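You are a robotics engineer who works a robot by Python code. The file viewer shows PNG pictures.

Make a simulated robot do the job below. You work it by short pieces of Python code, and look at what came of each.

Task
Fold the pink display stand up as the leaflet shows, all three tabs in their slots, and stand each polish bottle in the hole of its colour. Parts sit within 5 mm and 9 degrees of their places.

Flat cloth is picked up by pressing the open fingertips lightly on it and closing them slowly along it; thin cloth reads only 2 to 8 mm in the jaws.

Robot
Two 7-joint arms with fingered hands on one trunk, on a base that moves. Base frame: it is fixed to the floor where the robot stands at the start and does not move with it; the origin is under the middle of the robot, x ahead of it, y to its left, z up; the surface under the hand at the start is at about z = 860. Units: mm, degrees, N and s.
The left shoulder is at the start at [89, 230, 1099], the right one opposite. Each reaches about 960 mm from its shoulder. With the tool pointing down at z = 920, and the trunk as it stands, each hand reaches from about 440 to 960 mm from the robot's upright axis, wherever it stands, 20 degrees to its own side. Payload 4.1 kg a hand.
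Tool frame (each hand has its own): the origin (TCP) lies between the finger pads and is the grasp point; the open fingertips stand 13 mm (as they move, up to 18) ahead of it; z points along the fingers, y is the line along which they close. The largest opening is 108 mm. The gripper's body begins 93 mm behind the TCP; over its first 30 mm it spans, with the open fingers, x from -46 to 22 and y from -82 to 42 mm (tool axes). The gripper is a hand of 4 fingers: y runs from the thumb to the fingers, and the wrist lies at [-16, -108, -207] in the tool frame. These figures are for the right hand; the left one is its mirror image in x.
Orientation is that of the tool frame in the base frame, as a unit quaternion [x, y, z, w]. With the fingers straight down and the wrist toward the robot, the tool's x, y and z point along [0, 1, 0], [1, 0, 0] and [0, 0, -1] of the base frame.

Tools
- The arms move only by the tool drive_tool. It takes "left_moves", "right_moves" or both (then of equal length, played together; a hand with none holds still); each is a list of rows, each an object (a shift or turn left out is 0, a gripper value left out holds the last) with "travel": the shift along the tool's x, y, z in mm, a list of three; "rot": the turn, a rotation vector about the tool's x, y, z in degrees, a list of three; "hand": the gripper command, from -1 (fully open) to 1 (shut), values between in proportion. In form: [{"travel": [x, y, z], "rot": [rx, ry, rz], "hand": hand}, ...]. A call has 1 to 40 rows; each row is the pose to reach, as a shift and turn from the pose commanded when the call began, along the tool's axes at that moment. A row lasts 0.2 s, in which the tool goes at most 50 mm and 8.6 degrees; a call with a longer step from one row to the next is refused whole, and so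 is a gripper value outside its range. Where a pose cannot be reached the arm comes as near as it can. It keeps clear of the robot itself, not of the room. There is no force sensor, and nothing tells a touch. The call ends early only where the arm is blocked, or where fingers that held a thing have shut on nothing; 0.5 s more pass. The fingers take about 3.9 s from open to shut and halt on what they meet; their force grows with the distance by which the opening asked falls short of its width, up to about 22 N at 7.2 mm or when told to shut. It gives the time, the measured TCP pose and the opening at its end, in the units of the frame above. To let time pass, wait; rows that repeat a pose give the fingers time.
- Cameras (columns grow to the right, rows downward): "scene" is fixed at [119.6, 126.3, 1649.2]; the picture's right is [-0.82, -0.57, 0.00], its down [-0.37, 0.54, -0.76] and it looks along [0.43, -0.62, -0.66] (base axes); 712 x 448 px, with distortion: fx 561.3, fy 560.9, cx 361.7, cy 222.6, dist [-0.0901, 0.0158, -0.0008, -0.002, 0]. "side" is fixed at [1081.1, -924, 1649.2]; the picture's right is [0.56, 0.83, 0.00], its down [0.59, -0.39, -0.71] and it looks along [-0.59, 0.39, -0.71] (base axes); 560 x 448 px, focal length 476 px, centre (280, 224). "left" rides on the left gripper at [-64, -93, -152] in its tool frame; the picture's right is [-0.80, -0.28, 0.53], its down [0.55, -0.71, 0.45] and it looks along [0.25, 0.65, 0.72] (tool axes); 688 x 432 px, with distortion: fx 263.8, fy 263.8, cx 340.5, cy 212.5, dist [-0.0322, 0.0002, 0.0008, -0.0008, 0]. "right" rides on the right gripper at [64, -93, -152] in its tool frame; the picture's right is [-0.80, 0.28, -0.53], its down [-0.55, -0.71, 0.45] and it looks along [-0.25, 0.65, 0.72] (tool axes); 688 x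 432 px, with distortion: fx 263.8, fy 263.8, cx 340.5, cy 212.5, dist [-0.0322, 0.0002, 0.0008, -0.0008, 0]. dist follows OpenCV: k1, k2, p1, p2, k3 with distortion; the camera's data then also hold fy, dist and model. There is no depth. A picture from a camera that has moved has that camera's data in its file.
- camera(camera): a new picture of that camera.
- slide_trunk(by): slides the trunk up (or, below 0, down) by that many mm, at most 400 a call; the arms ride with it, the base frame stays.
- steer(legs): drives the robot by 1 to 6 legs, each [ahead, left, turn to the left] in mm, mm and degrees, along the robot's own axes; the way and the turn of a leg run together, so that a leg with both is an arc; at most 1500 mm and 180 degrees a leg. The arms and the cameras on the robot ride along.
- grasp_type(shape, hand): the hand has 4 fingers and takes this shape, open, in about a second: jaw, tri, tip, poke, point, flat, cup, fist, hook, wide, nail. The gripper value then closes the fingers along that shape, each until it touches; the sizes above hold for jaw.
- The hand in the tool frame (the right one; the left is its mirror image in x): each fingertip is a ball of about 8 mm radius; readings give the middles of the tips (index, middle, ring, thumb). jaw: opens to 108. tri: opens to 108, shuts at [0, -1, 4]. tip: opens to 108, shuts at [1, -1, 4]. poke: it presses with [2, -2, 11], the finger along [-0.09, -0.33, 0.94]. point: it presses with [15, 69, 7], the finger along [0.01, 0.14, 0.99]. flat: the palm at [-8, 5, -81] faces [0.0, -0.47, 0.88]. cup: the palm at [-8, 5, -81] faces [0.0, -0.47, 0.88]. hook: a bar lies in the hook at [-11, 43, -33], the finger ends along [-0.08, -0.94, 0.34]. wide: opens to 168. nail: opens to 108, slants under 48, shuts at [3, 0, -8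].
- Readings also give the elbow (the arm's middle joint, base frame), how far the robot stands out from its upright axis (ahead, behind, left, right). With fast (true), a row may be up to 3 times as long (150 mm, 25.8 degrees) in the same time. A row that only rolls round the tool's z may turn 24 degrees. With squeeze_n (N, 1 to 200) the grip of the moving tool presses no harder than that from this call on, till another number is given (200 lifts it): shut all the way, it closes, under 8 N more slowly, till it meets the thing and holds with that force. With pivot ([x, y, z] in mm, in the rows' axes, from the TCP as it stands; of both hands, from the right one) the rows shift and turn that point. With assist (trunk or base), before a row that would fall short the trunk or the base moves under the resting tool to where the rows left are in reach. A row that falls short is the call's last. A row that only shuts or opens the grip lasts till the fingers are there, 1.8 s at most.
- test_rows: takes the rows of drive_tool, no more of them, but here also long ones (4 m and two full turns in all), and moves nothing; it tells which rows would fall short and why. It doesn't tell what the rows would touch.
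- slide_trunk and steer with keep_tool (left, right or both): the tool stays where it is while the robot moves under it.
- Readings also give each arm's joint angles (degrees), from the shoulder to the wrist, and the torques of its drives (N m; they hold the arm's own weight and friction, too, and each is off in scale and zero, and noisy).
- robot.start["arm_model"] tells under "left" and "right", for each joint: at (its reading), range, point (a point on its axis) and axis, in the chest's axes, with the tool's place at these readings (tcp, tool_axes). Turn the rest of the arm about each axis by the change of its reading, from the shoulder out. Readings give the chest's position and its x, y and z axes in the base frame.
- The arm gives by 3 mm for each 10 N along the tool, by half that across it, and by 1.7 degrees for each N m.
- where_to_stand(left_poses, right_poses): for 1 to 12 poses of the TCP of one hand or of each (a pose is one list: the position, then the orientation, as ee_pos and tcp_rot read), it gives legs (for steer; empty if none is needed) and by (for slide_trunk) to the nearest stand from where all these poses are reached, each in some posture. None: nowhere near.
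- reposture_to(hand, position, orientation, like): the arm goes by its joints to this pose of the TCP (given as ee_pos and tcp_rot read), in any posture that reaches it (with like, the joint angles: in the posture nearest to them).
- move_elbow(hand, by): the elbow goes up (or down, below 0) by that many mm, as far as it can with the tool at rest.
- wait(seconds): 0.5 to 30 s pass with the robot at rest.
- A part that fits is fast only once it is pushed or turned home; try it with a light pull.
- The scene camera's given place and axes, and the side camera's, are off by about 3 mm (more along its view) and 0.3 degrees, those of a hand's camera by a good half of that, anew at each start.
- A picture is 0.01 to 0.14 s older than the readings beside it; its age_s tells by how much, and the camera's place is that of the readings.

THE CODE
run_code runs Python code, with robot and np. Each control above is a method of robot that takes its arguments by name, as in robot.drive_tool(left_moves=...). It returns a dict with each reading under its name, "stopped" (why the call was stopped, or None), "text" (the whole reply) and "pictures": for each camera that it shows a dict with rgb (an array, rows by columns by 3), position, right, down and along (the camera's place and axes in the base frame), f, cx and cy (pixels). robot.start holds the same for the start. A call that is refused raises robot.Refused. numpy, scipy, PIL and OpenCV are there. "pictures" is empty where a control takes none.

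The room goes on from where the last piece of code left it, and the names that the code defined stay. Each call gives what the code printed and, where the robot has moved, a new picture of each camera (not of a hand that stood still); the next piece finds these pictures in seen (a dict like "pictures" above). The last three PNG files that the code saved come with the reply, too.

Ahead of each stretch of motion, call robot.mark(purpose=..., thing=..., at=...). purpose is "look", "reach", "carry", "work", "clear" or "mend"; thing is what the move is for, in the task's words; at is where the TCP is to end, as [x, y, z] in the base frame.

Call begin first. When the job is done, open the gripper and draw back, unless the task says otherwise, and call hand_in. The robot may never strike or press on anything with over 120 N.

Request:
begin()

```text
The code runs in /workdir/runs/start0.
clock: 0.0
left_ee_pos: [554.1, -88.6, 1138.9]
left_tcp_rot: [0.706, 0.708, 0.0, -0.001]
left_opening: 107.3
left_shape: jaw
left_fingertips: [[-9.1, 60.9, 3.9], [10.1, 61.5, 4.2], [28.4, 62.1, 0.0], [6.5, -61.1, 2.0]]
left_joint angles: [120.5, 35.6, -73.6, 84.8, -93.0, 90.7, -104.4]
left_joint torques: [18.54, 7.65, 9.79, -3.83, 0.0, -0.16, 0.27]
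left_elbow: [402.6, 257.7, 1317.4]
right_ee_pos: [437.8, -513.5, 1120.7]
right_tcp_rot: [0.707, 0.707, 0.0, -0.001]
right_opening: 108.2
right_shape: jaw
right_fingertips: [[9.0, 60.5, 4.3], [-10.1, 61.9, 3.9], [-27.7, 61.9, 0.3], [-6.6, -61.3, 2.2]]
right_joint angles: [2.5, 90.0, 44.7, 121.8, 94.9, -98.7, 32.7]
right_joint torques: [7.86, 18.87, 5.45, -2.83, -1.0, 0.6, -0.02]
right_elbow: [96.4, -622.3, 1091.2]
trunk travel left (down, up): [-575.0, 365.0]
robot x, y, heading: [1.0, -2.8, 0.1]
stands out: [637.0, 289.0, 321.0, 694.0]
chest position: [4.0, -1.9, 1067.2]
chest axes: [[1.0, 0.0, -0.0031], [0.0, 1.0, 0.0023], [0.0031, -0.0023, 1.0]]
at 0 s; pictures: scene, right, left, side
```

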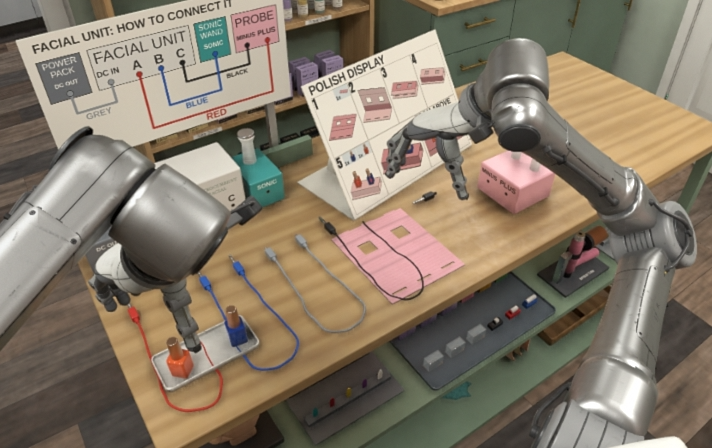

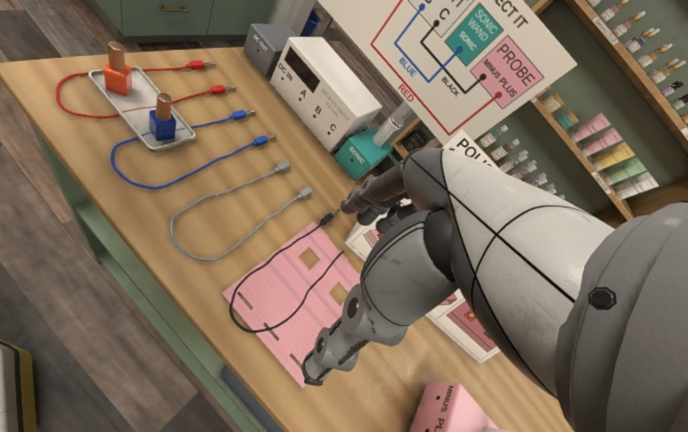

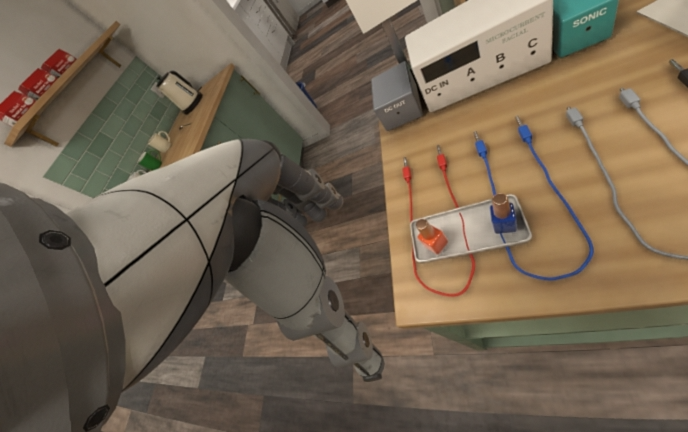

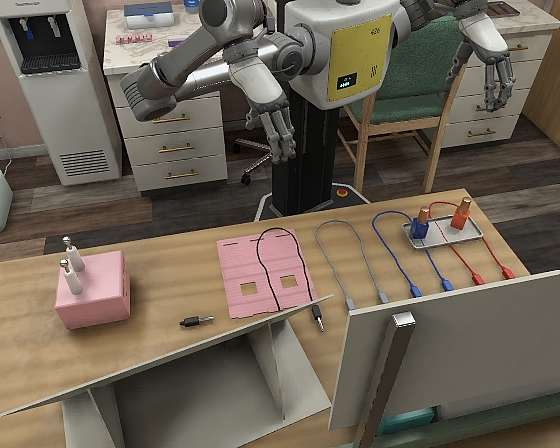

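```python
import cv2, os
from PIL import Image
print(os.getcwd())
S=robot.start
print(S.keys())
for k,p in S['pictures'].items():
    print(k,{a:(b if a!='rgb' else b.shape) for a,b in p.items()})
    Image.fromarray(p['rgb']).save(f's0_{k}.png')
def crop(p,box,s,name):
    im=p['rgb'] if isinstance(p,dict) else p
    x0,y0,x1,y1=box
    c=cv2.resize(im[y0:y1,x0:x1],None,fx=s,fy=s,interpolation=cv2.INTER_CUBIC)
    Image.fromarray(c).save(name)
crop(S['pictures']['scene'],(290,20,480,230),5,'a.png')
crop(S['pictures']['scene'],(310,180,490,320),6,'b.png')
crop(S['pictures']['side'],(170,210,350,350),6,'c.png')
print(S['arm_model'])
```

```text
/workdir/runs/start0
dict_keys(['stopped', 'text', 'clock', 'left_ee_pos', 'left_tcp_rot', 'left_opening', 'left_shape', 'left_fingertips', 'left_joint angles', 'left_joint torques', 'left_elbow', 'right_ee_pos', 'right_tcp_rot', 'right_opening', 'right_shape', 'right_fingertips', 'right_joint angles', 'right_joint torques', 'right_elbow', 'trunk travel left (down, up)', 'robot x, y, heading', 'stands out', 'chest position', 'chest axes', 'pictures', 'arm_model'])
scene {'position': array([ 119.6,  126.3, 1649.2]), 'right': array([-0.8212, -0.5707,  0.    ]), 'down': array([-0.3741,  0.5384, -0.7551]), 'along': array([ 0.4309, -0.6201, -0.6556]), 'f': 561.3, 'cx': 361.7, 'cy': 222.6, 'fy': 560.9, 'dist': array([-0.0901,  0.0158, -0.0008, -0.002 ,  0.    ]), 'model': 'radial', 'age_s': 0.094, 'rgb': (448, 712, 3)}
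right {'position': array([ 346.3, -450.1, 1273.4]), 'right': array([ 0.2838, -0.7982,  0.5314]), 'down': array([-0.7061, -0.5489, -0.4475]), 'along': array([ 0.6489, -0.2482, -0.7193]), 'f': 263.8, 'cx': 340.5, 'cy': 212.5, 'fy': 263.8, 'dist': array([-0.0322,  0.0002,  0.0008, -0.0008,  0.    ]), 'model': 'radial', 'age_s': 0.096, 'rgb': (432, 688, 3)}
left {'position': array([ 462.4, -151.5, 1288.7]), 'right': array([-0.2828, -0.7978, -0.5326]), 'down': array([-0.7052,  0.5492, -0.4483]), 'along': array([ 0.6501,  0.2489, -0.7179]), 'f': 263.8, 'cx': 340.5, 'cy': 212.5, 'fy': 263.8, 'dist': array([-0.0322,  0.0002,  0.0008, -0.0008,  0.    ]), 'model': 'radial', 'age_s': 0.104, 'rgb': (432, 688, 3)}
side {'position': array([1081.1, -924. , 1649.2]), 'right': array([0.5567, 0.8307, 0.    ]), 'down': array([ 0.5872, -0.3935, -0.7073]), 'along': array([-0.5876,  0.3937, -0.7069]), 'f': 475.9, 'cx': 280.0, 'cy': 224.0, 'age_s': 0.089, 'rgb': (448, 560, 3)}
{'left': {'at': [120.55, 35.59, -73.56, 84.81, -93.0, 90.69, -104.37], 'range': [[-66.0, 170.0], [-23.0, 147.0], [-147.0, 147.0], [2.0, 144.0], [-164.0, 164.0], [-115.0, 115.0], [-172.0, 172.0]], 'point': [[66.7, 168.1, 0.1], [85.3, 232.0, 31.4], [178.9, 250.4, 95.3], [401.2, 262.3, 247.9], [446.5, 167.8, 282.3], [438.9, -65.8, 280.8], [472.2, -65.9, 237.0]], 'axis': [[0.0009, -0.956, -0.2934], [-0.5108, -0.2526, 0.8217], [-0.8154, -0.1602, -0.5562], [0.567, -0.0277, -0.8233], [-0.1897, 0.9682, -0.1633], [0.7708, 0.2499, 0.586], [-0.6058, 0.0029, 0.7956]], 'slides': [False, False, False, False, False, False, False], 'tcp': [548.1, -82.7, 74.4], 'tool_axes': [[0.0004, 1.0, -0.0034], [1.0, -0.0004, 0.005], [0.005, -0.0034, -1.0]]}, 'right': {'at': [2.49, 90.02, 44.72, 121.79, 94.89, -98.72, 32.68], 'range': [[-66.0, 170.0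], [-23.0, 147.0], [-147.0, 147.0], [2.0, 144.0], [-164.0, 164.0], [-115.0, 115.0], [-172.0, 172.0]], 'point': [[66.7, -163.2, 0.9], [67.6, -236.8, 1.1], [69.1, -351.7, 1.4], [93.9, -619.3, 25.3], [165.7, -589.3, 103.4], [321.7, -523.8, 264.8], [355.0, -524.0, 221.0]], 'axis': [[-0.0009, -0.9547, 0.2977], [-0.9989, -0.0129, -0.0446], [0.0128, -0.9999, 0.0028], [-0.7346, -0.0075, 0.6785], [0.5699, 0.5359, 0.6229], [0.4295, -0.8405, 0.3301], [0.606, -0.0028, -0.7955]], 'slides': [False, False, False, False, False, False, False], 'tcp': [431.0, -508.3, 58.3], 'tool_axes': [[0.0, 1.0, -0.0034], [1.0, 0.0, 0.0052], [0.0052, -0.0034, -1.0]]}}
at 0 s; pictures: a.png, b.png, c.png
```

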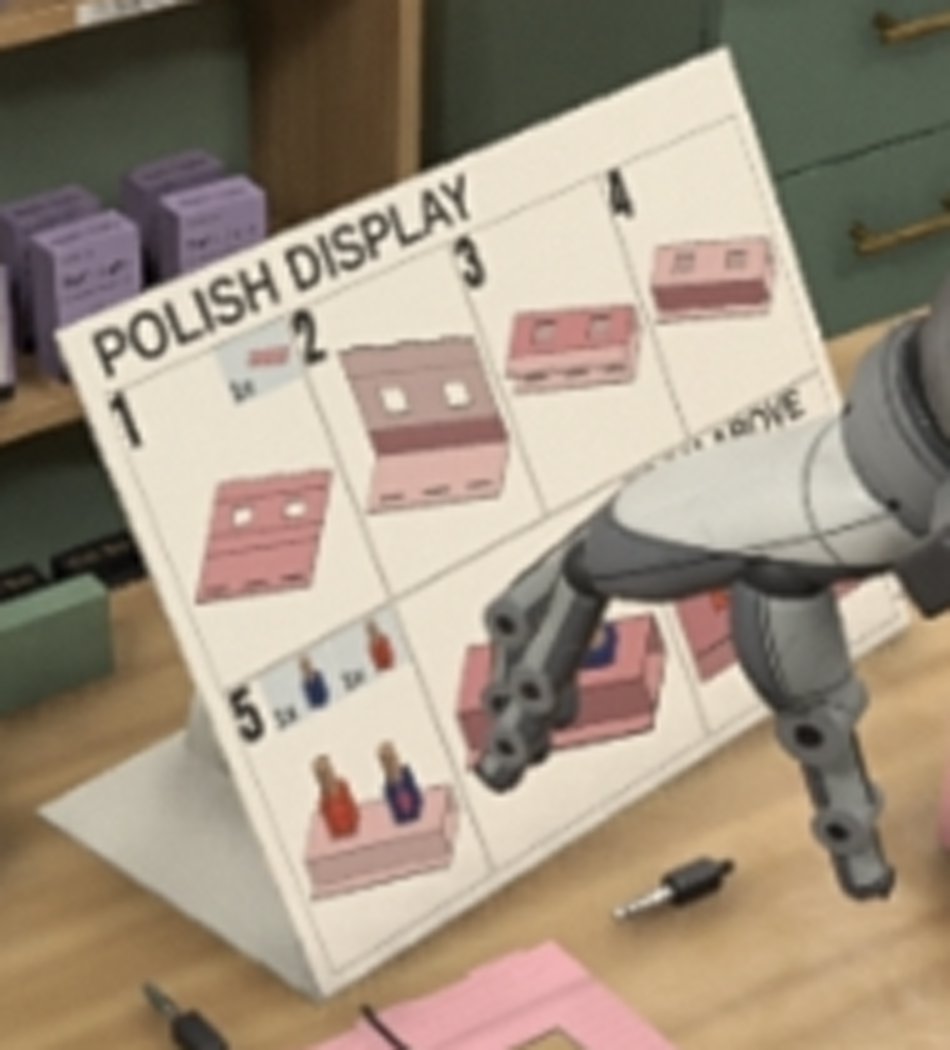

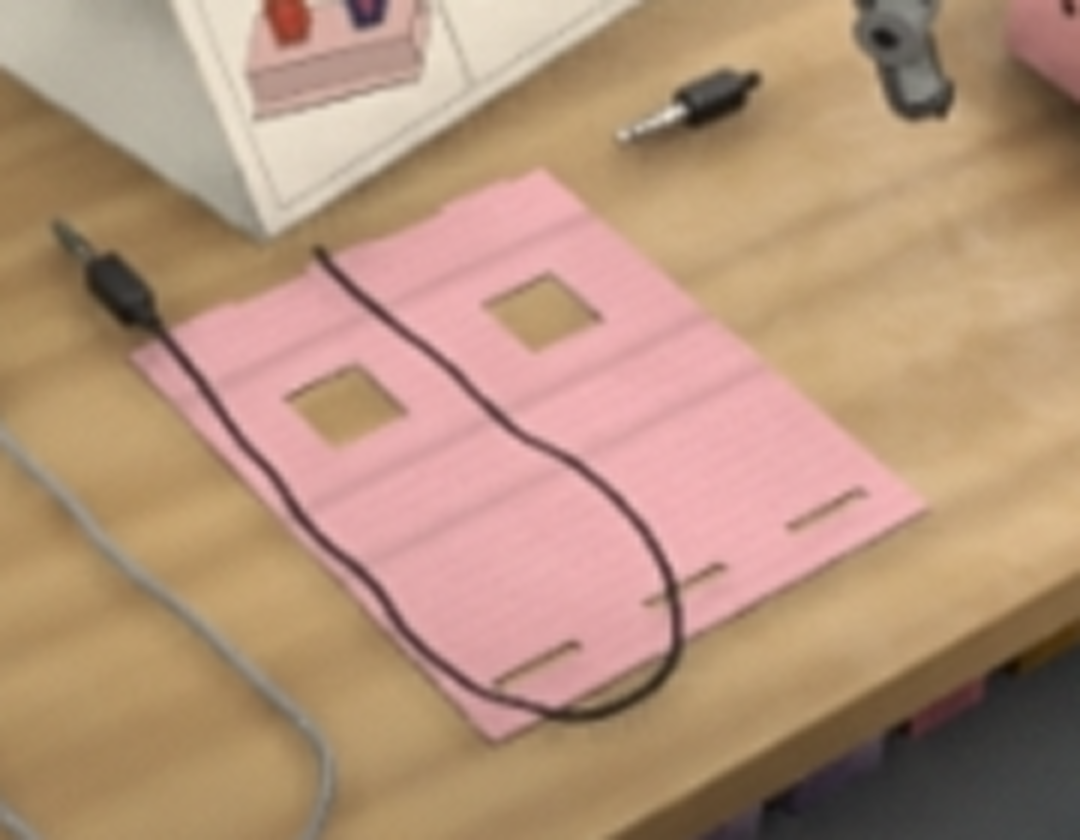

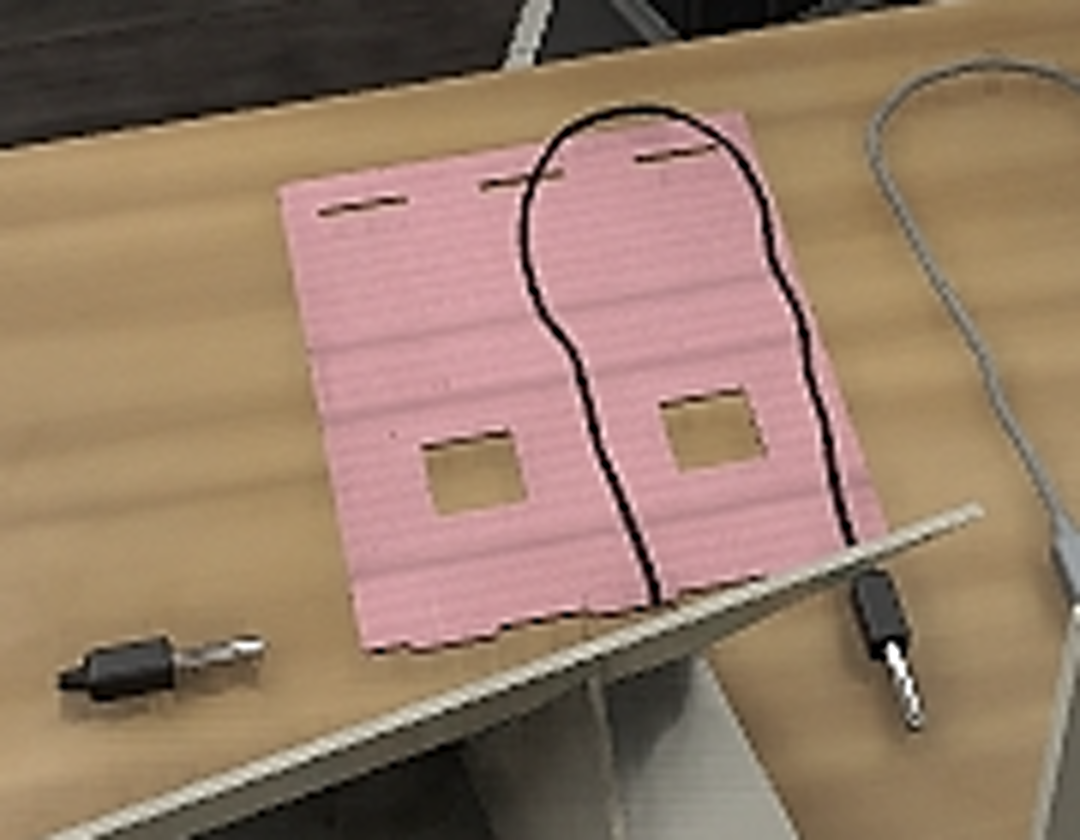

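```python
from scipy.spatial.transform import Rotation as Rot
from scipy.optimize import least_squares
np.set_printoptions(precision=2,suppress=True,linewidth=160)
def KD(p):
    K=np.array([[p['f'],0,p['cx']],[0,p.get('fy',p['f']),p['cy']],[0,0,1.]])
    D=np.array(p.get('dist',np.zeros(5)),float)
    R=np.array([p['right'],p['down'],p['along']],float)
    return K,D,R,np.array(p['position'],float)
def proj(p,P):
    K,D,R,C=KD(p); P=np.asarray(P,float); sh=P.shape[:-1]
    q=(P.reshape(-1,3)-C)@R.T
    z=np.maximum(q[:,2],1e-3)
    x=q[:,0]/z;y=q[:,1]/z;r2=x*x+y*y
    k=1+D[0]*r2+D[1]*r2**2+D[4]*r2**3
    xd=x*k+2*D[2]*x*y+D[3]*(r2+2*x*x); yd=y*k+D[2]*(r2+2*y*y)+2*D[3]*x*y
    return np.stack([K[0,0]*xd+K[0,2],K[1,1]*yd+K[1,2]],-1).reshape(sh+(2,))
def ray(p,uv):
    K,D,R,C=KD(p)
    n=cv2.undistortPointsIter(np.array(uv,float).reshape(-1,1,2),K,D,None,None,(3,100,1e-9)).reshape(-1,2)
    d=np.c_[n,np.ones(len(n))]@R
    d/=np.linalg.norm(d,axis=1)[:,None]
    return C,(d[0] if np.ndim(uv)==1 else d)
def onz(p,uv,z):
    C,d=ray(p,uv)
    return C+d*((z-C[2])/d[...,2])[...,None] if np.ndim(uv)>1 else C+d*(z-C[2])/d[2]
def tri(obs):
    A=np.zeros((3,3));b=np.zeros(3);L=[]
    for p,uv in obs:
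        C,d=ray(p,uv);M=np.eye(3)-np.outer(d,d);A+=M;b+=M@C;L.append((C,M))
    X=np.linalg.solve(A,b)
    return X,[round(float(np.linalg.norm(M@(X-C))),2) for C,M in L]
def top(p,xr,yr,z,s,name=None,grid=20):
    xs=np.arange(xr[1],xr[0],-1/s); ys=np.arange(yr[1],yr[0],-1/s)
    X,Y=np.meshgrid(xs,ys,indexing='ij')
    uv=proj(p,np.stack([X,Y,np.full_like(X,z)],-1)).astype(np.float32)
    im=cv2.remap(p['rgb'],uv[...,0],uv[...,1],cv2.INTER_CUBIC)
    if grid:
        for x in range(int(np.ceil(xr[0]/grid))*grid,int(xr[1])+1,grid):
            r=int((xr[1]-x)*s); cv2.line(im,(0,r),(12,r),(0,0,255),1); cv2.putText(im,str(x),(14,r+4),0,0.4,(0,0,200),1)
            for y in range(int(np.ceil(yr[0]/grid))*grid,int(yr[1])+1,grid):
                cv2.circle(im,(int((yr[1]-y)*s),r),1,(0,0,255),-1)
        for y in range(int(np.ceil(yr[0]/grid))*grid,int(yr[1])+1,grid):
            c=int((yr[1]-y)*s); cv2.line(im,(c,0),(c,12),(0,0,255),1); cv2.putText(im,str(y),(c-18,24),0,0.4,(0,0,200),1)
    if name: Image.fromarray(im).save(name)
    return im
P0=S['pictures']
def uc(box,s,pt): return np.array([box[0]+(pt[0]+.5)/s-.5,box[1]+(pt[1]+.5)/s-.5])
bs=(310,180);bd=(170,210)
for n,a,b in [('near right',(930,510),(277,187)),('near left',(495,742),(745,112)),('far right',(542,168),(362,651)),('holeR nr',(602,319),(421,444)),('holeL nl',(338,448),(745,388))]:
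    print(n,tri([(P0['scene'],uc(bs,6,a)),(P0['side'],uc(bd,6,b))]))
top(P0['scene'],(340,900),(-900,60),860,1.2,'a.png',50)
top(P0['right'],(380,680),(-560,-260),860,3,'b.png')
crop(P0['right'],(210,190,400,400),5,'c.png')
```

```text
near right (array([ 395.03, -634.08,  862.43]), [4.24, 4.24])
near left (array([ 459.49, -465.81,  863.05]), [2.95, 2.95])
far right (array([ 593.1 , -709.73,  864.01]), [4.09, 4.09])
holeR nr (array([ 531.54, -651.01,  864.48]), [4.49, 4.49])
holeL nl (array([ 571.63, -544.23,  863.85]), [3.02, 3.02])
at 0 s; pictures: a.png, b.png, c.png
```

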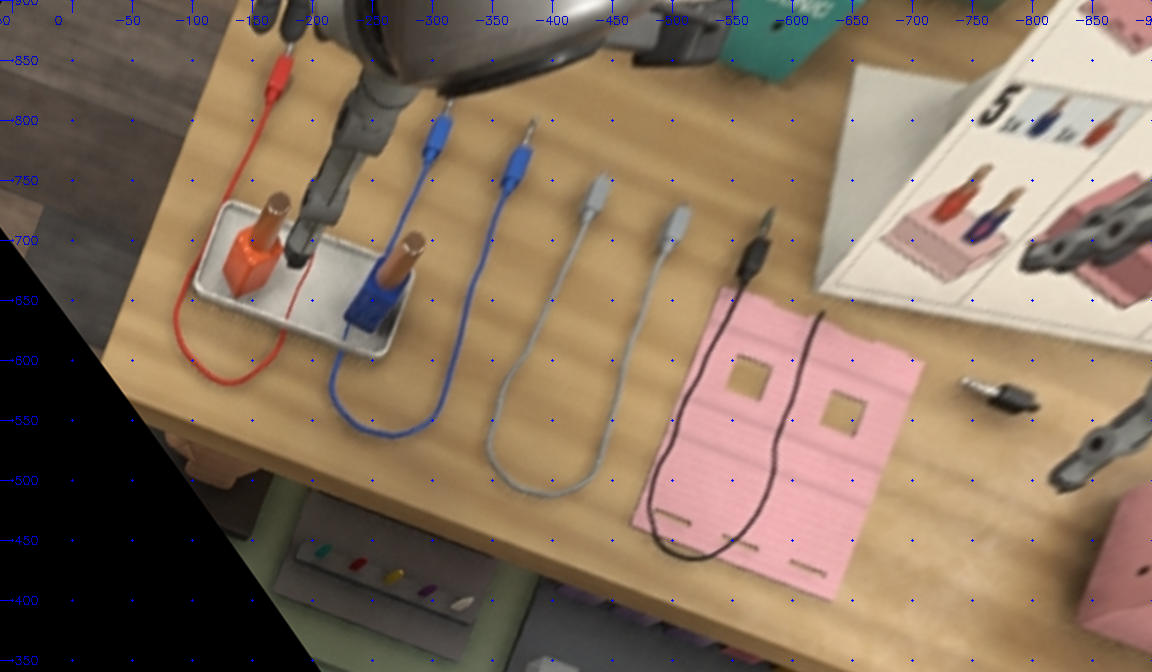

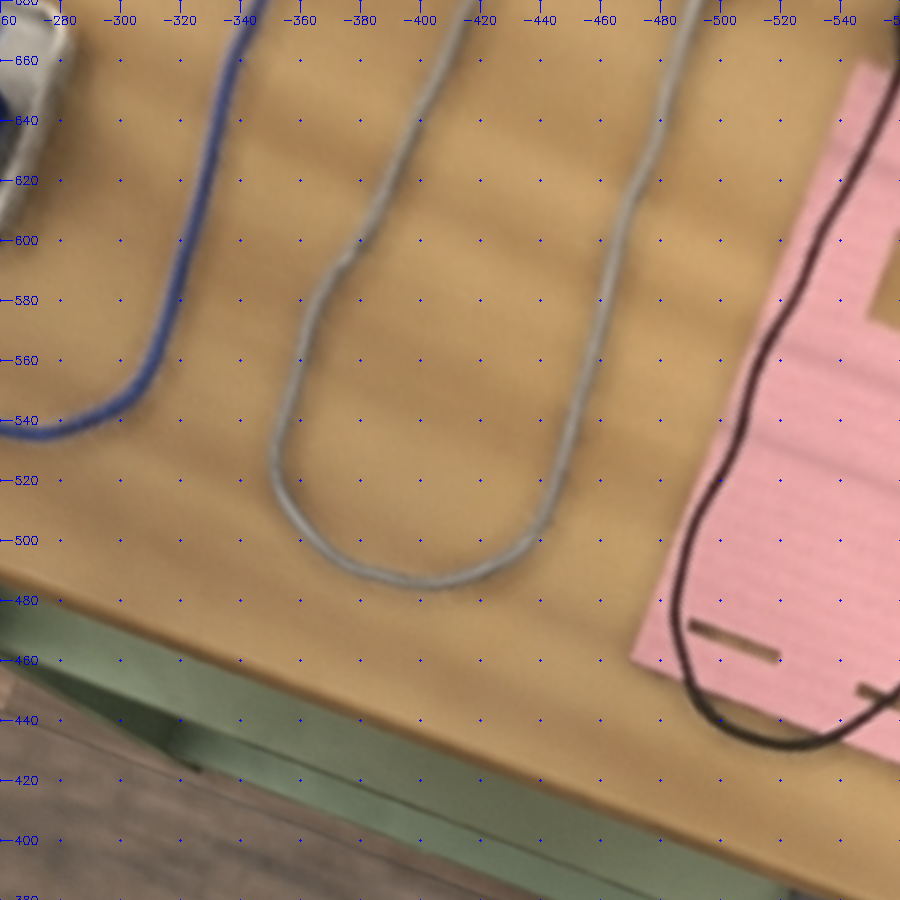

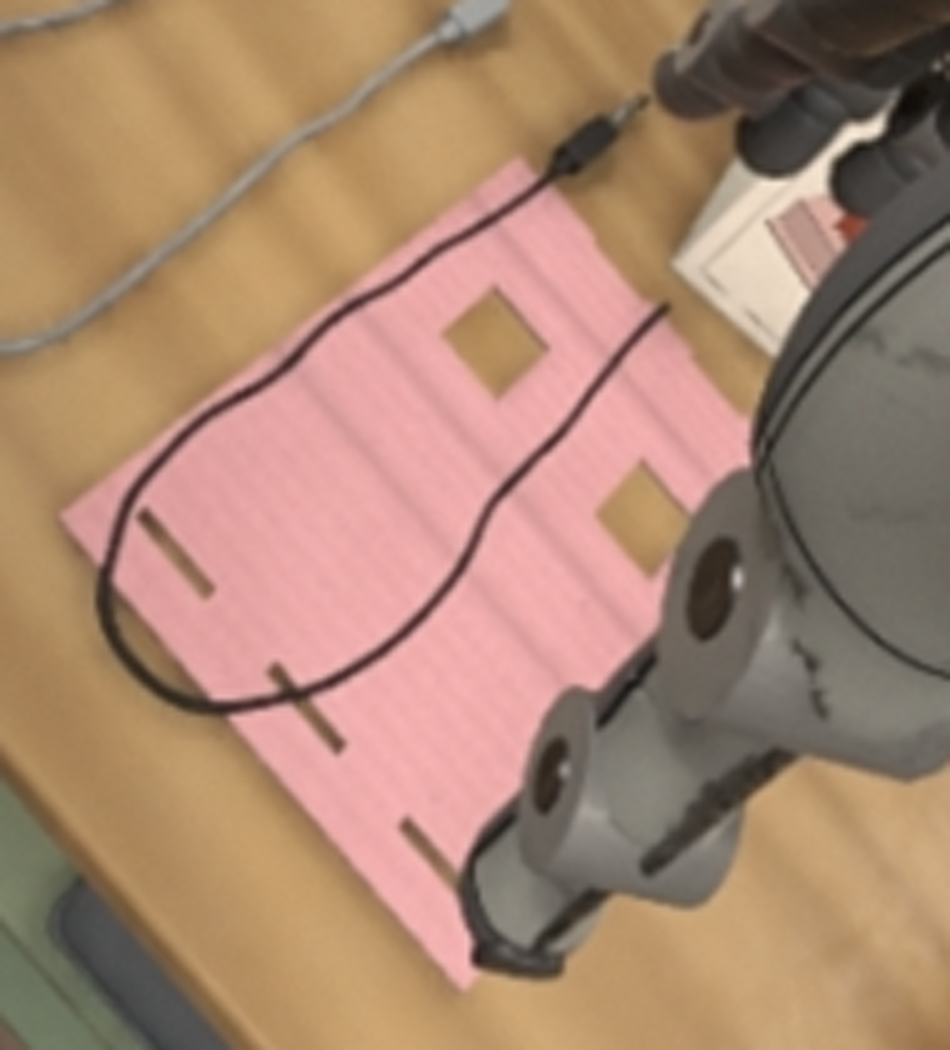

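```python
TH=np.radians(-21.0)
U=np.array([np.cos(TH),np.sin(TH),0]);V=np.array([-np.sin(TH),np.cos(TH),0]);Z=np.array([0,0,1.])
RW=np.array([U,V,Z]).T   # table->base
def W(p): return np.asarray(p,float)@RW.T
def T(p): return np.asarray(p,float)@RW
def topT(p,ur,vr,z,s,name=None,grid=20):
    us=ur[1]-np.arange(int((ur[1]-ur[0])*s))/s; vs=vr[1]-np.arange(int((vr[1]-vr[0])*s))/s
    X,Y=np.meshgrid(us,vs,indexing='ij')
    uv=proj(p,W(np.stack([X,Y,np.full_like(X,z)],-1))).astype(np.float32)
    im=cv2.remap(p['rgb'],uv[...,0],uv[...,1],cv2.INTER_CUBIC)
    if grid:
        for x in range(int(np.ceil(ur[0]/grid))*grid,int(ur[1])+1,grid):
            r=int((ur[1]-x)*s); cv2.line(im,(0,r),(12,r),(0,0,255),1); cv2.putText(im,str(x),(14,r+4),0,0.4,(0,0,200),1)
            for y in range(int(np.ceil(vr[0]/grid))*grid,int(vr[1])+1,grid):
                cv2.circle(im,(int((vr[1]-y)*s),r),1,(0,0,255),-1)
        for y in range(int(np.ceil(vr[0]/grid))*grid,int(vr[1])+1,grid):
            c=int((vr[1]-y)*s); cv2.line(im,(c,0),(c,12),(0,0,255),1); cv2.putText(im,str(y),(c-18,24),0,0.4,(0,0,200),1)
    if name: Image.fromarray(im).save(name)
    return im
topT(P0['scene'],(550,860),(-490,-240),862,4,'a.png')
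topT(P0['right'],(550,860),(-490,-240),862,4,'b.png')
crop(P0['left'],(390,170,560,290),6,'c.png')
br=(210,190)
for n,a,b,c in [('near left',(495,742),(745,112),(58,515)),('holeL nl',(338,448),(745,388),(440,336)),('near right',(930,510),(277,187),(464,993))]:
    X,e=tri([(P0['scene'],uc(bs,6,a)),(P0['side'],uc(bd,6,b)),(P0['right'],uc(br,5,c))]);print(n,T(X),e)
```

```text
near left [ 596.77 -271.57  862.95] [3.86, 2.45, 2.24]
holeL nl [ 729.28 -304.58  863.91] [4.04, 2.27, 2.28]
near right [ 596.68 -451.47  863.01] [5.17, 3.46, 2.1]
at 0 s; pictures: a.png, b.png, c.png
```

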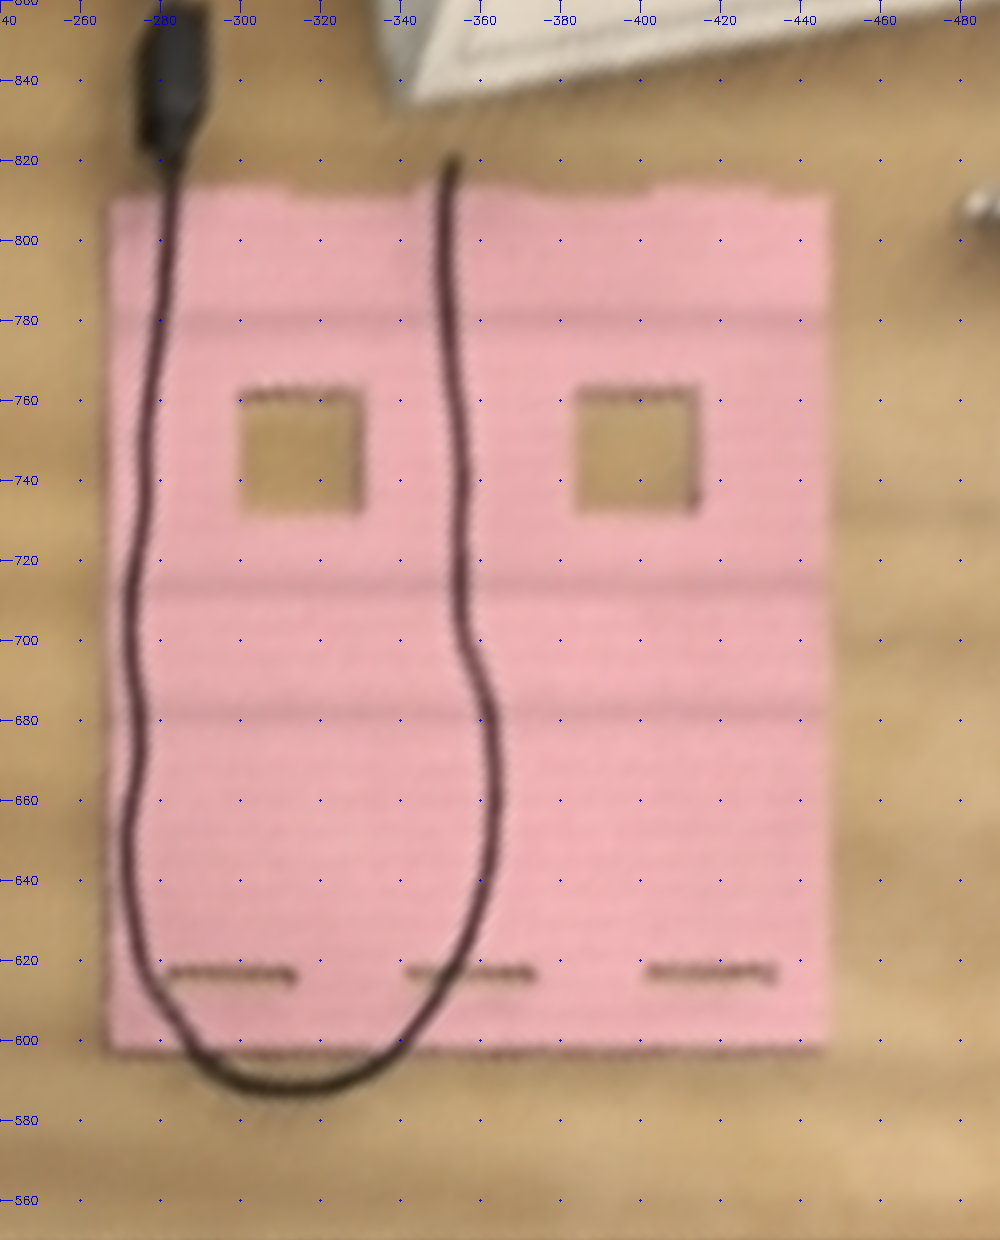

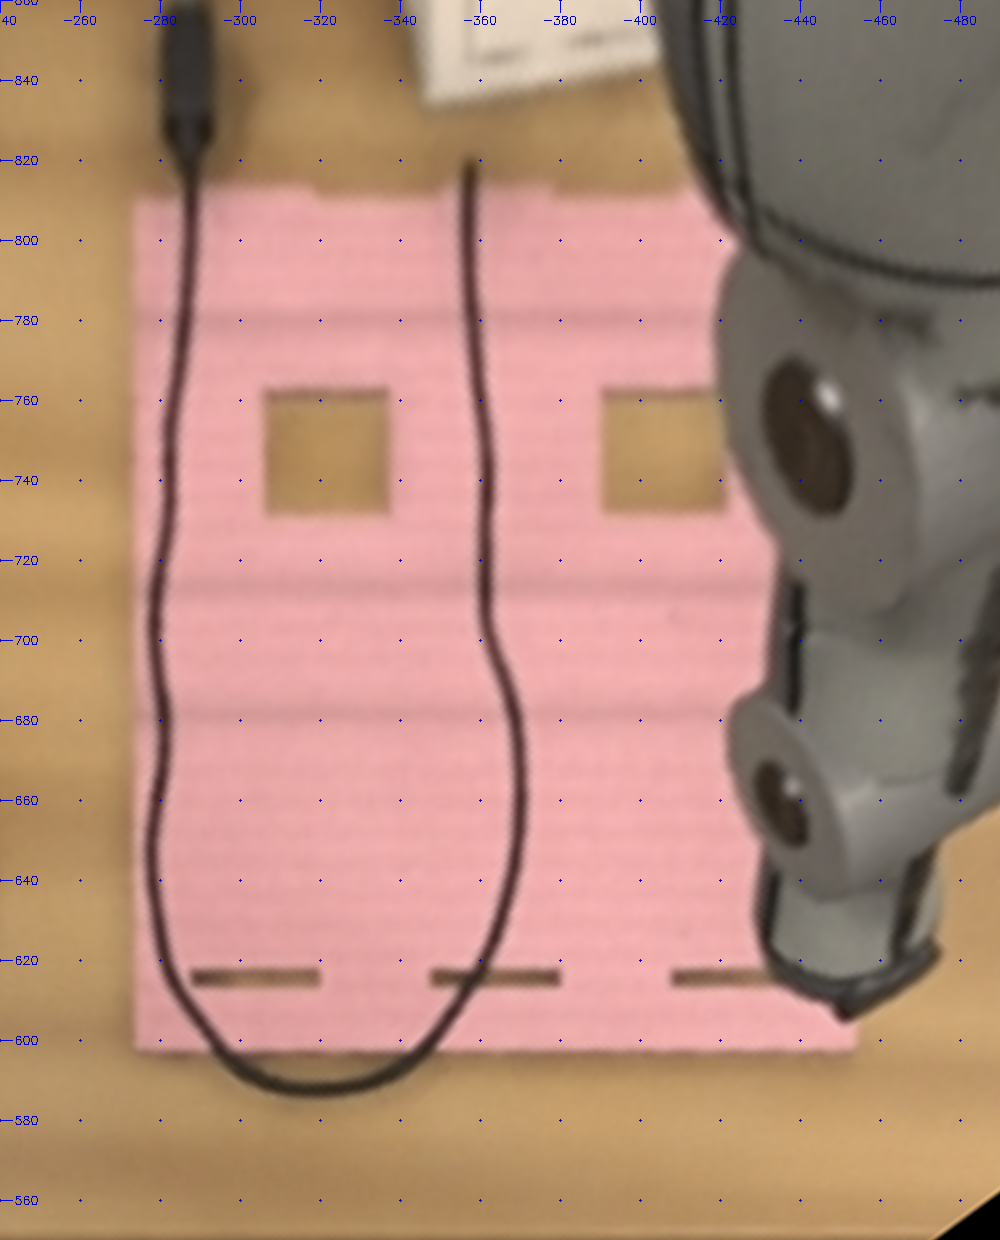

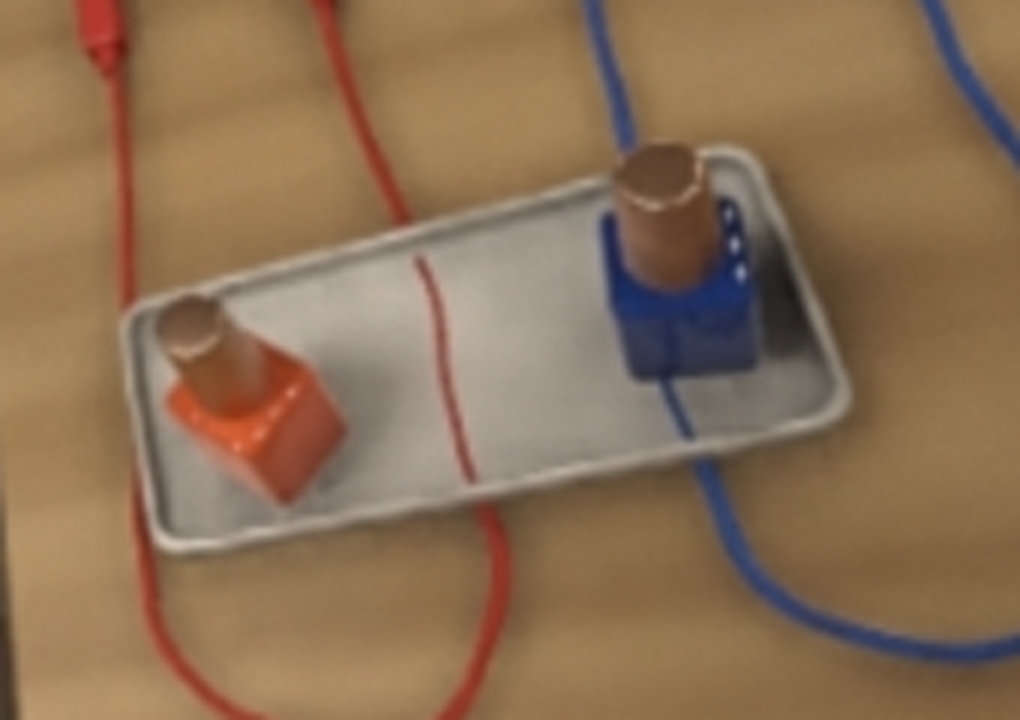

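```python
sc,sd=P0['scene'],P0['side']
print('table edge',T(onz(sc,[[411,319],[490,279]],860)),T(onz(sd,[[170,235],[330,210]],860)))
print('leaflet bottom',T(onz(sc,[[353.5,219.5],[470,146]],860)))
X,e=tri([(sc,uc((290,20),5,(55,328))),(sd,uc(bd,6,(983,510)))]);print('leaflet top-left',T(X),e)
print('floor: desk',T(onz(sd,[[225,186],[137,196],[372,188],[430,190],[240,175],[270,180]],0)))
print('plug',T(onz(sc,[uc(bs,6,(617,137)),uc(bs,6,(685,108)),uc(bs,6,(760,77))],866)))
print('probe',T(onz(sc,[[480,190],[516,214]],860)))
AM=S['arm_model']
def fk(side,q):
    m=AM[side];R=np.eye(3);t=np.zeros(3);pts=[]
    for i in range(7):
        a=np.array(m['axis'][i]);a/=np.linalg.norm(a);p=np.array(m['point'][i])
        pts.append(R@p+t)
        Ri=Rot.from_rotvec(a*np.radians(q[i]-m['at'][i])).as_matrix()
        t=R@(p-Ri@p)+t;R=R@Ri
    return R@np.array(m['tcp'])+t,R@np.array(m['tool_axes']).T,np.array(pts)
def ik(side,p,R,q0,w=0.05):
    rg=np.array(AM[side]['range'])
    def f(q):
        a,b,_=fk(side,q)
        return np.r_[a-p,3*np.degrees(Rot.from_matrix(b@R.T).as_rotvec()),w*(q-q0)]
    r=least_squares(f,np.clip(q0,rg[:,0]+1,rg[:,1]-1),bounds=(rg[:,0],rg[:,1]))
    return r.x,np.linalg.norm(r.fun[:6])
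RD=np.array([[0,1,0],[1,0,0],[0,0,-1.]]).T
def ori(yaw=0,pitch=0,roll=0):
    # table frame. pitch>0: fingers point ahead; roll about tool y
    return Rot.from_euler('z',yaw,degrees=True).as_matrix()@RD@Rot.from_euler('x',-pitch,degrees=True).as_matrix()@Rot.from_euler('y',roll,degrees=True).as_matrix()
print(ori(0,30)[:,2])
for st in [(40,-280),(80,-300)]:
    ch=np.array([st[0]+3,st[1],1067.])
    q=np.array(S['left_joint angles'])
    for p,R in [((600,-170,850),ori(-75,-8)),((570,-275,850),ori(-75,-8)),((680,1,925),ori(0)),((669,112,925),ori(20)),((620,-424,925),ori(-20))]:
        q,e=ik('left',np.array(p)-ch,R,q);print('L',q.round(),round(e,1),(fk('left',q)[2][3]+ch).round())
    q=np.array(S['right_joint angles'])
    for p,R in [((765,-445,865),ori(0,-10)),((640,-445,980),ori(0,0)),((560,-460,900),ori(0,0)),((610,-460,890),ori(0,25))]:
        q,e=ik('right',np.array(p)-ch,R,q);print('R',q.round(),round(e,1),(fk('right',q)[2][3]+ch).round())
```

```text
table edge [[ 549.72 -274.92  860.  ]
 [ 540.89 -461.89  860.  ]] [[ 549.26 -553.79  860.  ]
 [ 550.63 -171.49  860.  ]]
leaflet bottom [[ 836.56 -341.33  860.  ]
 [ 909.75 -748.16  860.  ]]
leaflet top-left [ 979.   -315.72 1125.57] [3.0, 3.0]
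floor: desk [[-612.87 -331.13    0.  ]
 [-635.11 -789.46   -0.  ]
 [-423.57  426.73    0.  ]
 [-340.31  719.57    0.  ]
 [-686.47 -238.04    0.  ]
 [-608.39  -87.02    0.  ]]
plug [[ 805.68 -478.1   866.  ]
 [ 804.99 -509.94  866.  ]
 [ 803.74 -545.52  866.  ]]
probe [[ 759.45 -641.05  860.  ]
 [ 650.96 -647.42  860.  ]]
[ 0.5   0.   -0.87]
L [ 110.   57. -117.  111.  -90.   26. -172.] 48.2 [ 427.  142. 1249.]
L [  95.   48.  -92.  105.  -90.   44. -172.] 24.1 [ 475.  108. 1167.]
L [  97.   77.  -93.  102. -102.   55. -127.] 0.1 [ 347.  250. 1207.]
L [  96.   86.  -95.  101. -106.   61. -117.] 0.0 [ 299.  280. 1207.]
L [ 108.   26.  -87.   88. -105.   64. -108.] 0.0 [ 494.  -52. 1218.]
R [  56.   31.  -32.   94.   40. -101.   46.] 0.1 [ 455. -640.  921.]
R [  58.   43.  -30.  128.   50. -115.   66.] 0.0 [ 441. -707.  967.]
R [  44.   46.  -34.  144.   43. -115.   72.] 1.0 [ 384. -745.  907.]
R [ 36.  48. -46. 142.   4. -95.  70.] 0.1 [ 339. -763.  874.]
L [ 114.   60. -123.  117.  -90.   23. -172.] 41.6 [ 448.  133. 1270.]
L [  94.   52.  -91.  112.  -90.   45. -172.] 15.1 [ 502.  113. 1168.]
L [  95.   84.  -91.  110. -103.   56. -127.] 0.1 [ 351.  254. 1205.]
L [  94.   93.  -93.  107. -106.   61. -118.] 0.0 [ 298.  279. 1204.]
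L [ 108.   30.  -85.   98. -108.   68. -102.] 0.1 [ 532.  -52. 1223.]
R [  54.   31.  -33.  103.   40. -106.   52.] 0.1 [ 487. -665.  907.]
R [  61.   47.  -36.  136.   55. -115.   77.] 0.1 [ 481. -740.  994.]
R [  51.   48.  -39.  144.   55. -115.   81.] 29.4 [ 445. -764.  946.]
R [  23.   13.  -29.  144.  -14. -106.   32.] 0.7 [ 332. -599.  733.]
at 0 s; pictures: none, as the robot has not moved
```

```python
for st in [(-20,-380),(20,-380),(0,-300)]:
    print(st)
    ch=np.array([st[0]+3,st[1],1067.])
    q=np.array(S['left_joint angles'])
    for p,R in [((765,-455,865),ori(0,-10)),((640,-455,980),ori(0,0)),((540,-466,900),ori(0,0)),((610,-466,890),ori(0,25)),((680,1,925),ori(0)),((669,112,925),ori(40)),((620,-424,925),ori(0)),((620,-508,925),ori(0))]:
        q,e=ik('left',np.array(p)-ch,R,q);print('L',q.round(),round(e,1),(fk('left',q)[2][3]+ch).round())
    q=np.array(S['right_joint angles'])
    for p,R in [((610,-545,850),ori(65,-8)),((580,-650,850),ori(65,-8)),((610,-520,890),ori(0,0))]:
        q,e=ik('right',np.array(p)-ch,R,q);print('R',q.round(),round(e,1),(fk('right',q)[2][3]+ch).round())
crop(P0['scene'],(370,80,520,210),7,'a.png')
crop(P0['side'],(220,50,320,170),8,'b.png')
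crop(P0['left'],(250,150,410,400),4,'c.png')
```

```text
(-20, -380)
L [  95.   12.  -80.   31.  -99.   68. -140.] 0.2 [ 448. -216. 1108.]
L [ 105.   30.  -80.   78. -106.   78. -107.] 0.1 [ 435. -122. 1212.]
L [ 102.   29.  -82.   98. -113.   82.  -86.] 0.0 [ 442. -128. 1189.]
L [ 103.   25.  -90.  102. -140.   85.  -73.] 0.0 [ 445. -151. 1180.]
L [  81.   79.  -76.   84.  -96.   55. -152.] 0.2 [ 279.  172. 1154.]
L [  83.   81.  -80.   81. -110.   70. -117.] 0.1 [ 268.  176. 1166.]
L [  98.   34.  -78.   88. -113.   79. -102.] 0.0 [ 441.  -86. 1174.]
L [ 101.   22.  -78.   77. -113.   80. -102.] 0.0 [ 446. -168. 1170.]
R [ 47.  37. -23. 108.  70. -97.  -9.] 0.1 [ 352. -796.  894.]
R [ 39.  47. -14. 112.  77. -98. -16.] 0.0 [ 298. -862.  894.]
R [  45.   23.  -26.  119.   23. -115.   48.] 0.1 [ 357. -716.  846.]
(20, -380)
L [  95.   19.  -82.   48. -101.   69. -128.] 0.1 [ 493. -177. 1122.]
L [ 107.   32.  -80.   86. -106.   80. -101.] 0.1 [ 471. -115. 1224.]
L [ 104.   28.  -83.  104. -112.   84.  -80.] 0.0 [ 480. -134. 1199.]
L [ 105.   24.  -91.  107. -139.   90.  -67.] 0.0 [ 481. -163. 1193.]
L [  85.   84.  -83.   93.  -95.   52. -147.] 0.2 [ 289.  185. 1175.]
L [  87.   86.  -86.   90. -109.   69. -112.] 0.1 [ 276.  189. 1183.]
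L [ 102.   35.  -82.   96. -111.   79.  -95.] 0.0 [ 475.  -84. 1197.]
L [ 104.   23.  -81.   84. -111.   80.  -94.] 0.0 [ 481. -166. 1191.]
R [ 44.  39. -23. 117.  71. -98.  -4.] 0.1 [ 374. -813.  885.]
R [ 34.  49. -11. 120.  79. -99. -12.] 0.0 [ 313. -878.  887.]
R [  46.   33.  -33.  129.   32. -115.   61.] 0.1 [ 393. -767.  870.]
(0, -300)
L [  98.   -1.  -78.   16.  -99.   68. -142.] 0.5 [ 441. -223. 1101.]
L [ 108.   20.  -80.   70. -106.   80. -105.] 0.1 [ 452. -118. 1213.]
L [ 106.   17.  -83.   88. -111.   83.  -84.] 0.0 [ 457. -129. 1191.]
L [ 108.   13.  -91.   91. -135.   85.  -70.] 0.0 [ 451. -157. 1190.]
L [  91.   75.  -86.   93. -100.   55. -136.] 0.2 [ 321.  228. 1183.]
L [  93.   78.  -90.   91. -110.   74. -103.] 0.1 [ 305.  237. 1193.]
L [ 105.   24.  -83.   81. -109.   77.  -97.] 0.0 [ 460.  -86. 1197.]
L [ 107.   11.  -82.   66. -108.   78. -100.] 0.0 [ 449. -170. 1185.]
R [ 41.  45. -17. 111.  76. -97. -14.] 0.1 [ 333. -768.  896.]
R [ 32.  53.  -6. 111.  83. -99. -24.] 0.0 [ 276. -821.  903.]
R [  39.   30.  -18.  125.   28. -115.   43.] 0.1 [ 344. -689.  836.]
at 0 s; pictures: a.png, b.png, c.png
```

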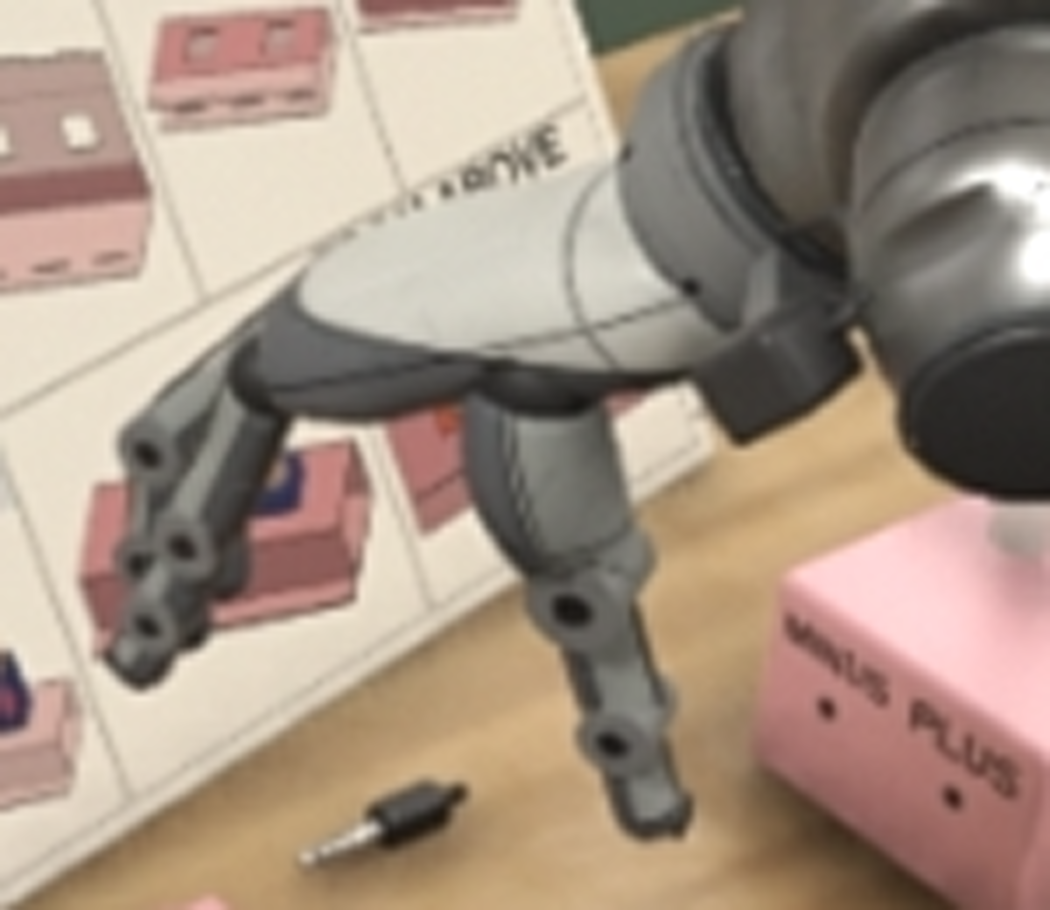

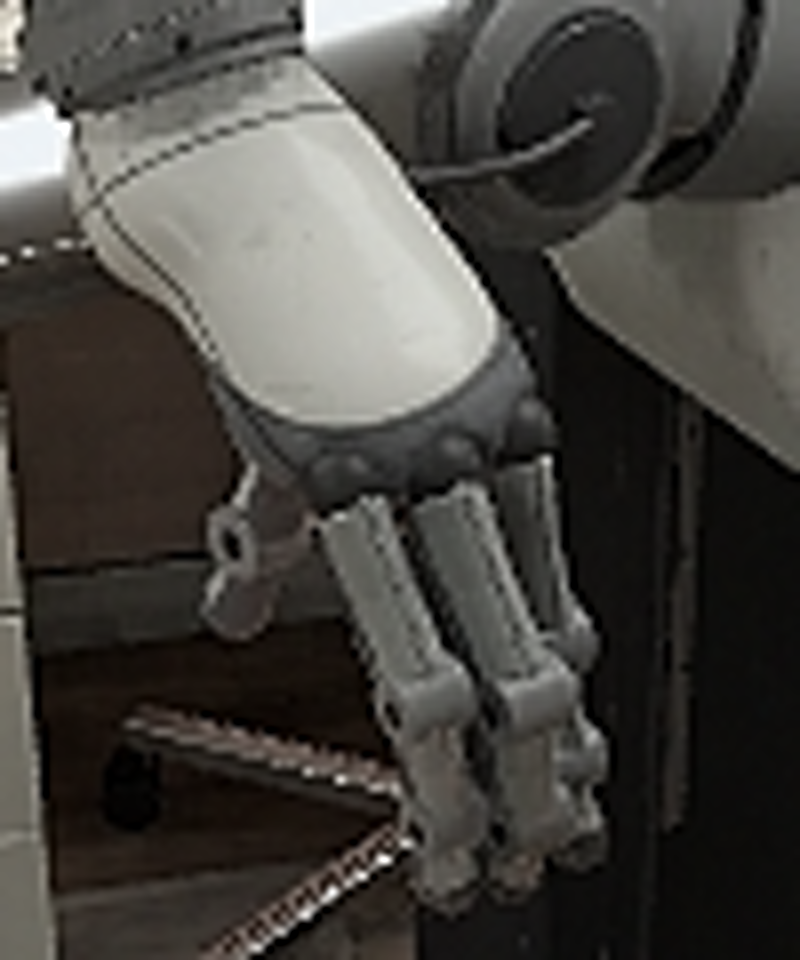

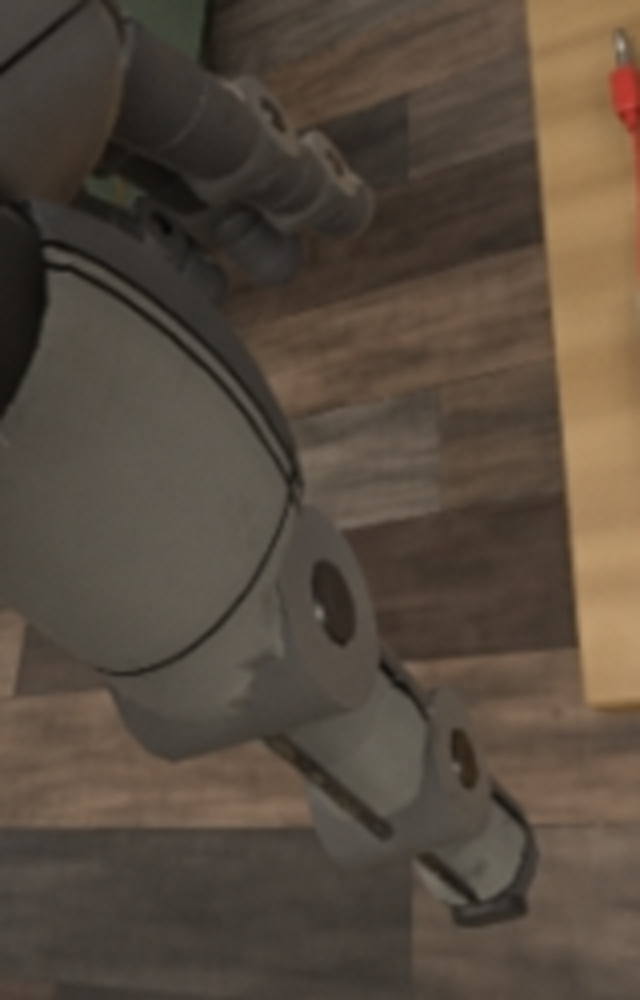

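```python
robot.mark(purpose="reach",thing="pink display stand",at=W([574,-488,1139]).tolist())
r=robot.steer(legs=[[-55,-396,-21.1]])
print(r['text'])
r=robot.grasp_type(shape='flat',hand='right')
print(r['text'])
LAST=r
```

```text
clock: 3.3
left_ee_pos: [363.2, -656.1, 1137.6]
left_tcp_rot: [0.824, 0.567, 0.0, -0.001]
left_opening: 107.3
left_shape: jaw
left_fingertips: [[-9.1, 60.9, 3.9], [10.1, 61.5, 4.2], [28.4, 62.1, 0.0], [6.5, -61.1, 2.0]]
left_joint angles: [120.5, 35.6, -73.6, 84.8, -93.0, 90.7, -104.4]
left_joint torques: [18.29, 7.74, 9.92, -3.65, 0.02, -0.17, 0.25]
left_elbow: [345.8, -277.5, 1312.0]
right_ee_pos: [101.9, -1013.0, 1120.4]
right_tcp_rot: [0.824, 0.567, 0.0, -0.001]
right_opening: 108.2
right_shape: jaw
right_fingertips: [[9.0, 60.5, 4.3], [-10.1, 61.9, 3.9], [-27.7, 61.9, 0.3], [-6.6, -61.3, 2.2]]
right_joint angles: [2.5, 90.1, 44.6, 121.7, 95.0, -98.6, 32.7]
right_joint torques: [8.31, 19.44, 5.15, -2.81, -1.01, 0.46, -0.16]
right_elbow: [-256.1, -991.4, 1092.9]
trunk travel left (down, up): [-575.0, 365.0]
robot x, y, heading: [-125.1, -376.0, -21.0]
stands out: [637.0, 289.0, 321.0, 694.0]
chest position: [-122.8, -380.9, 1067.9]
chest axes: [[0.9344, -0.3561, -0.0032], [0.3561, 0.9344, 0.0019], [0.0023, -0.0029, 1.0]]
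clock: 4.2
left_ee_pos: [362.9, -656.5, 1137.6]
left_tcp_rot: [0.824, 0.567, 0.0, -0.001]
left_opening: 107.3
left_shape: jaw
left_fingertips: [[-9.1, 60.9, 3.9], [10.1, 61.5, 4.2], [28.4, 62.1, 0.0], [6.5, -61.1, 2.0]]
left_joint angles: [120.6, 35.5, -73.6, 84.7, -93.0, 90.7, -104.4]
left_joint torques: [18.64, 7.08, 9.96, -3.82, 0.01, -0.11, 0.29]
left_elbow: [345.8, -277.5, 1312.0]
right_ee_pos: [101.7, -1013.4, 1120.2]
right_tcp_rot: [0.824, 0.567, 0.0, -0.001]
right_opening: 0.0
right_shape: flat
right_fingertips: [[12.0, 97.5, -18.5], [-12.0, 110.2, -17.4], [-34.6, 100.5, -21.7], [13.0, 48.4, -24.8]]
right_joint angles: [2.5, 90.1, 44.6, 121.7, 94.9, -98.7, 32.7]
right_joint torques: [8.75, 18.61, 5.22, -2.81, -1.03, 0.63, -0.06]
right_elbow: [-256.1, -991.4, 1092.9]
trunk travel left (down, up): [-575.0, 365.0]
robot x, y, heading: [-125.1, -376.0, -21.0]
stands out: [637.0, 289.0, 321.0, 694.0]
chest position: [-122.9, -381.1, 1067.9]
chest axes: [[0.9345, -0.3561, -0.0031], [0.3561, 0.9345, 0.0023], [0.0021, -0.0033, 1.0]]
at 4 s; pictures: scene, right, left, side
```

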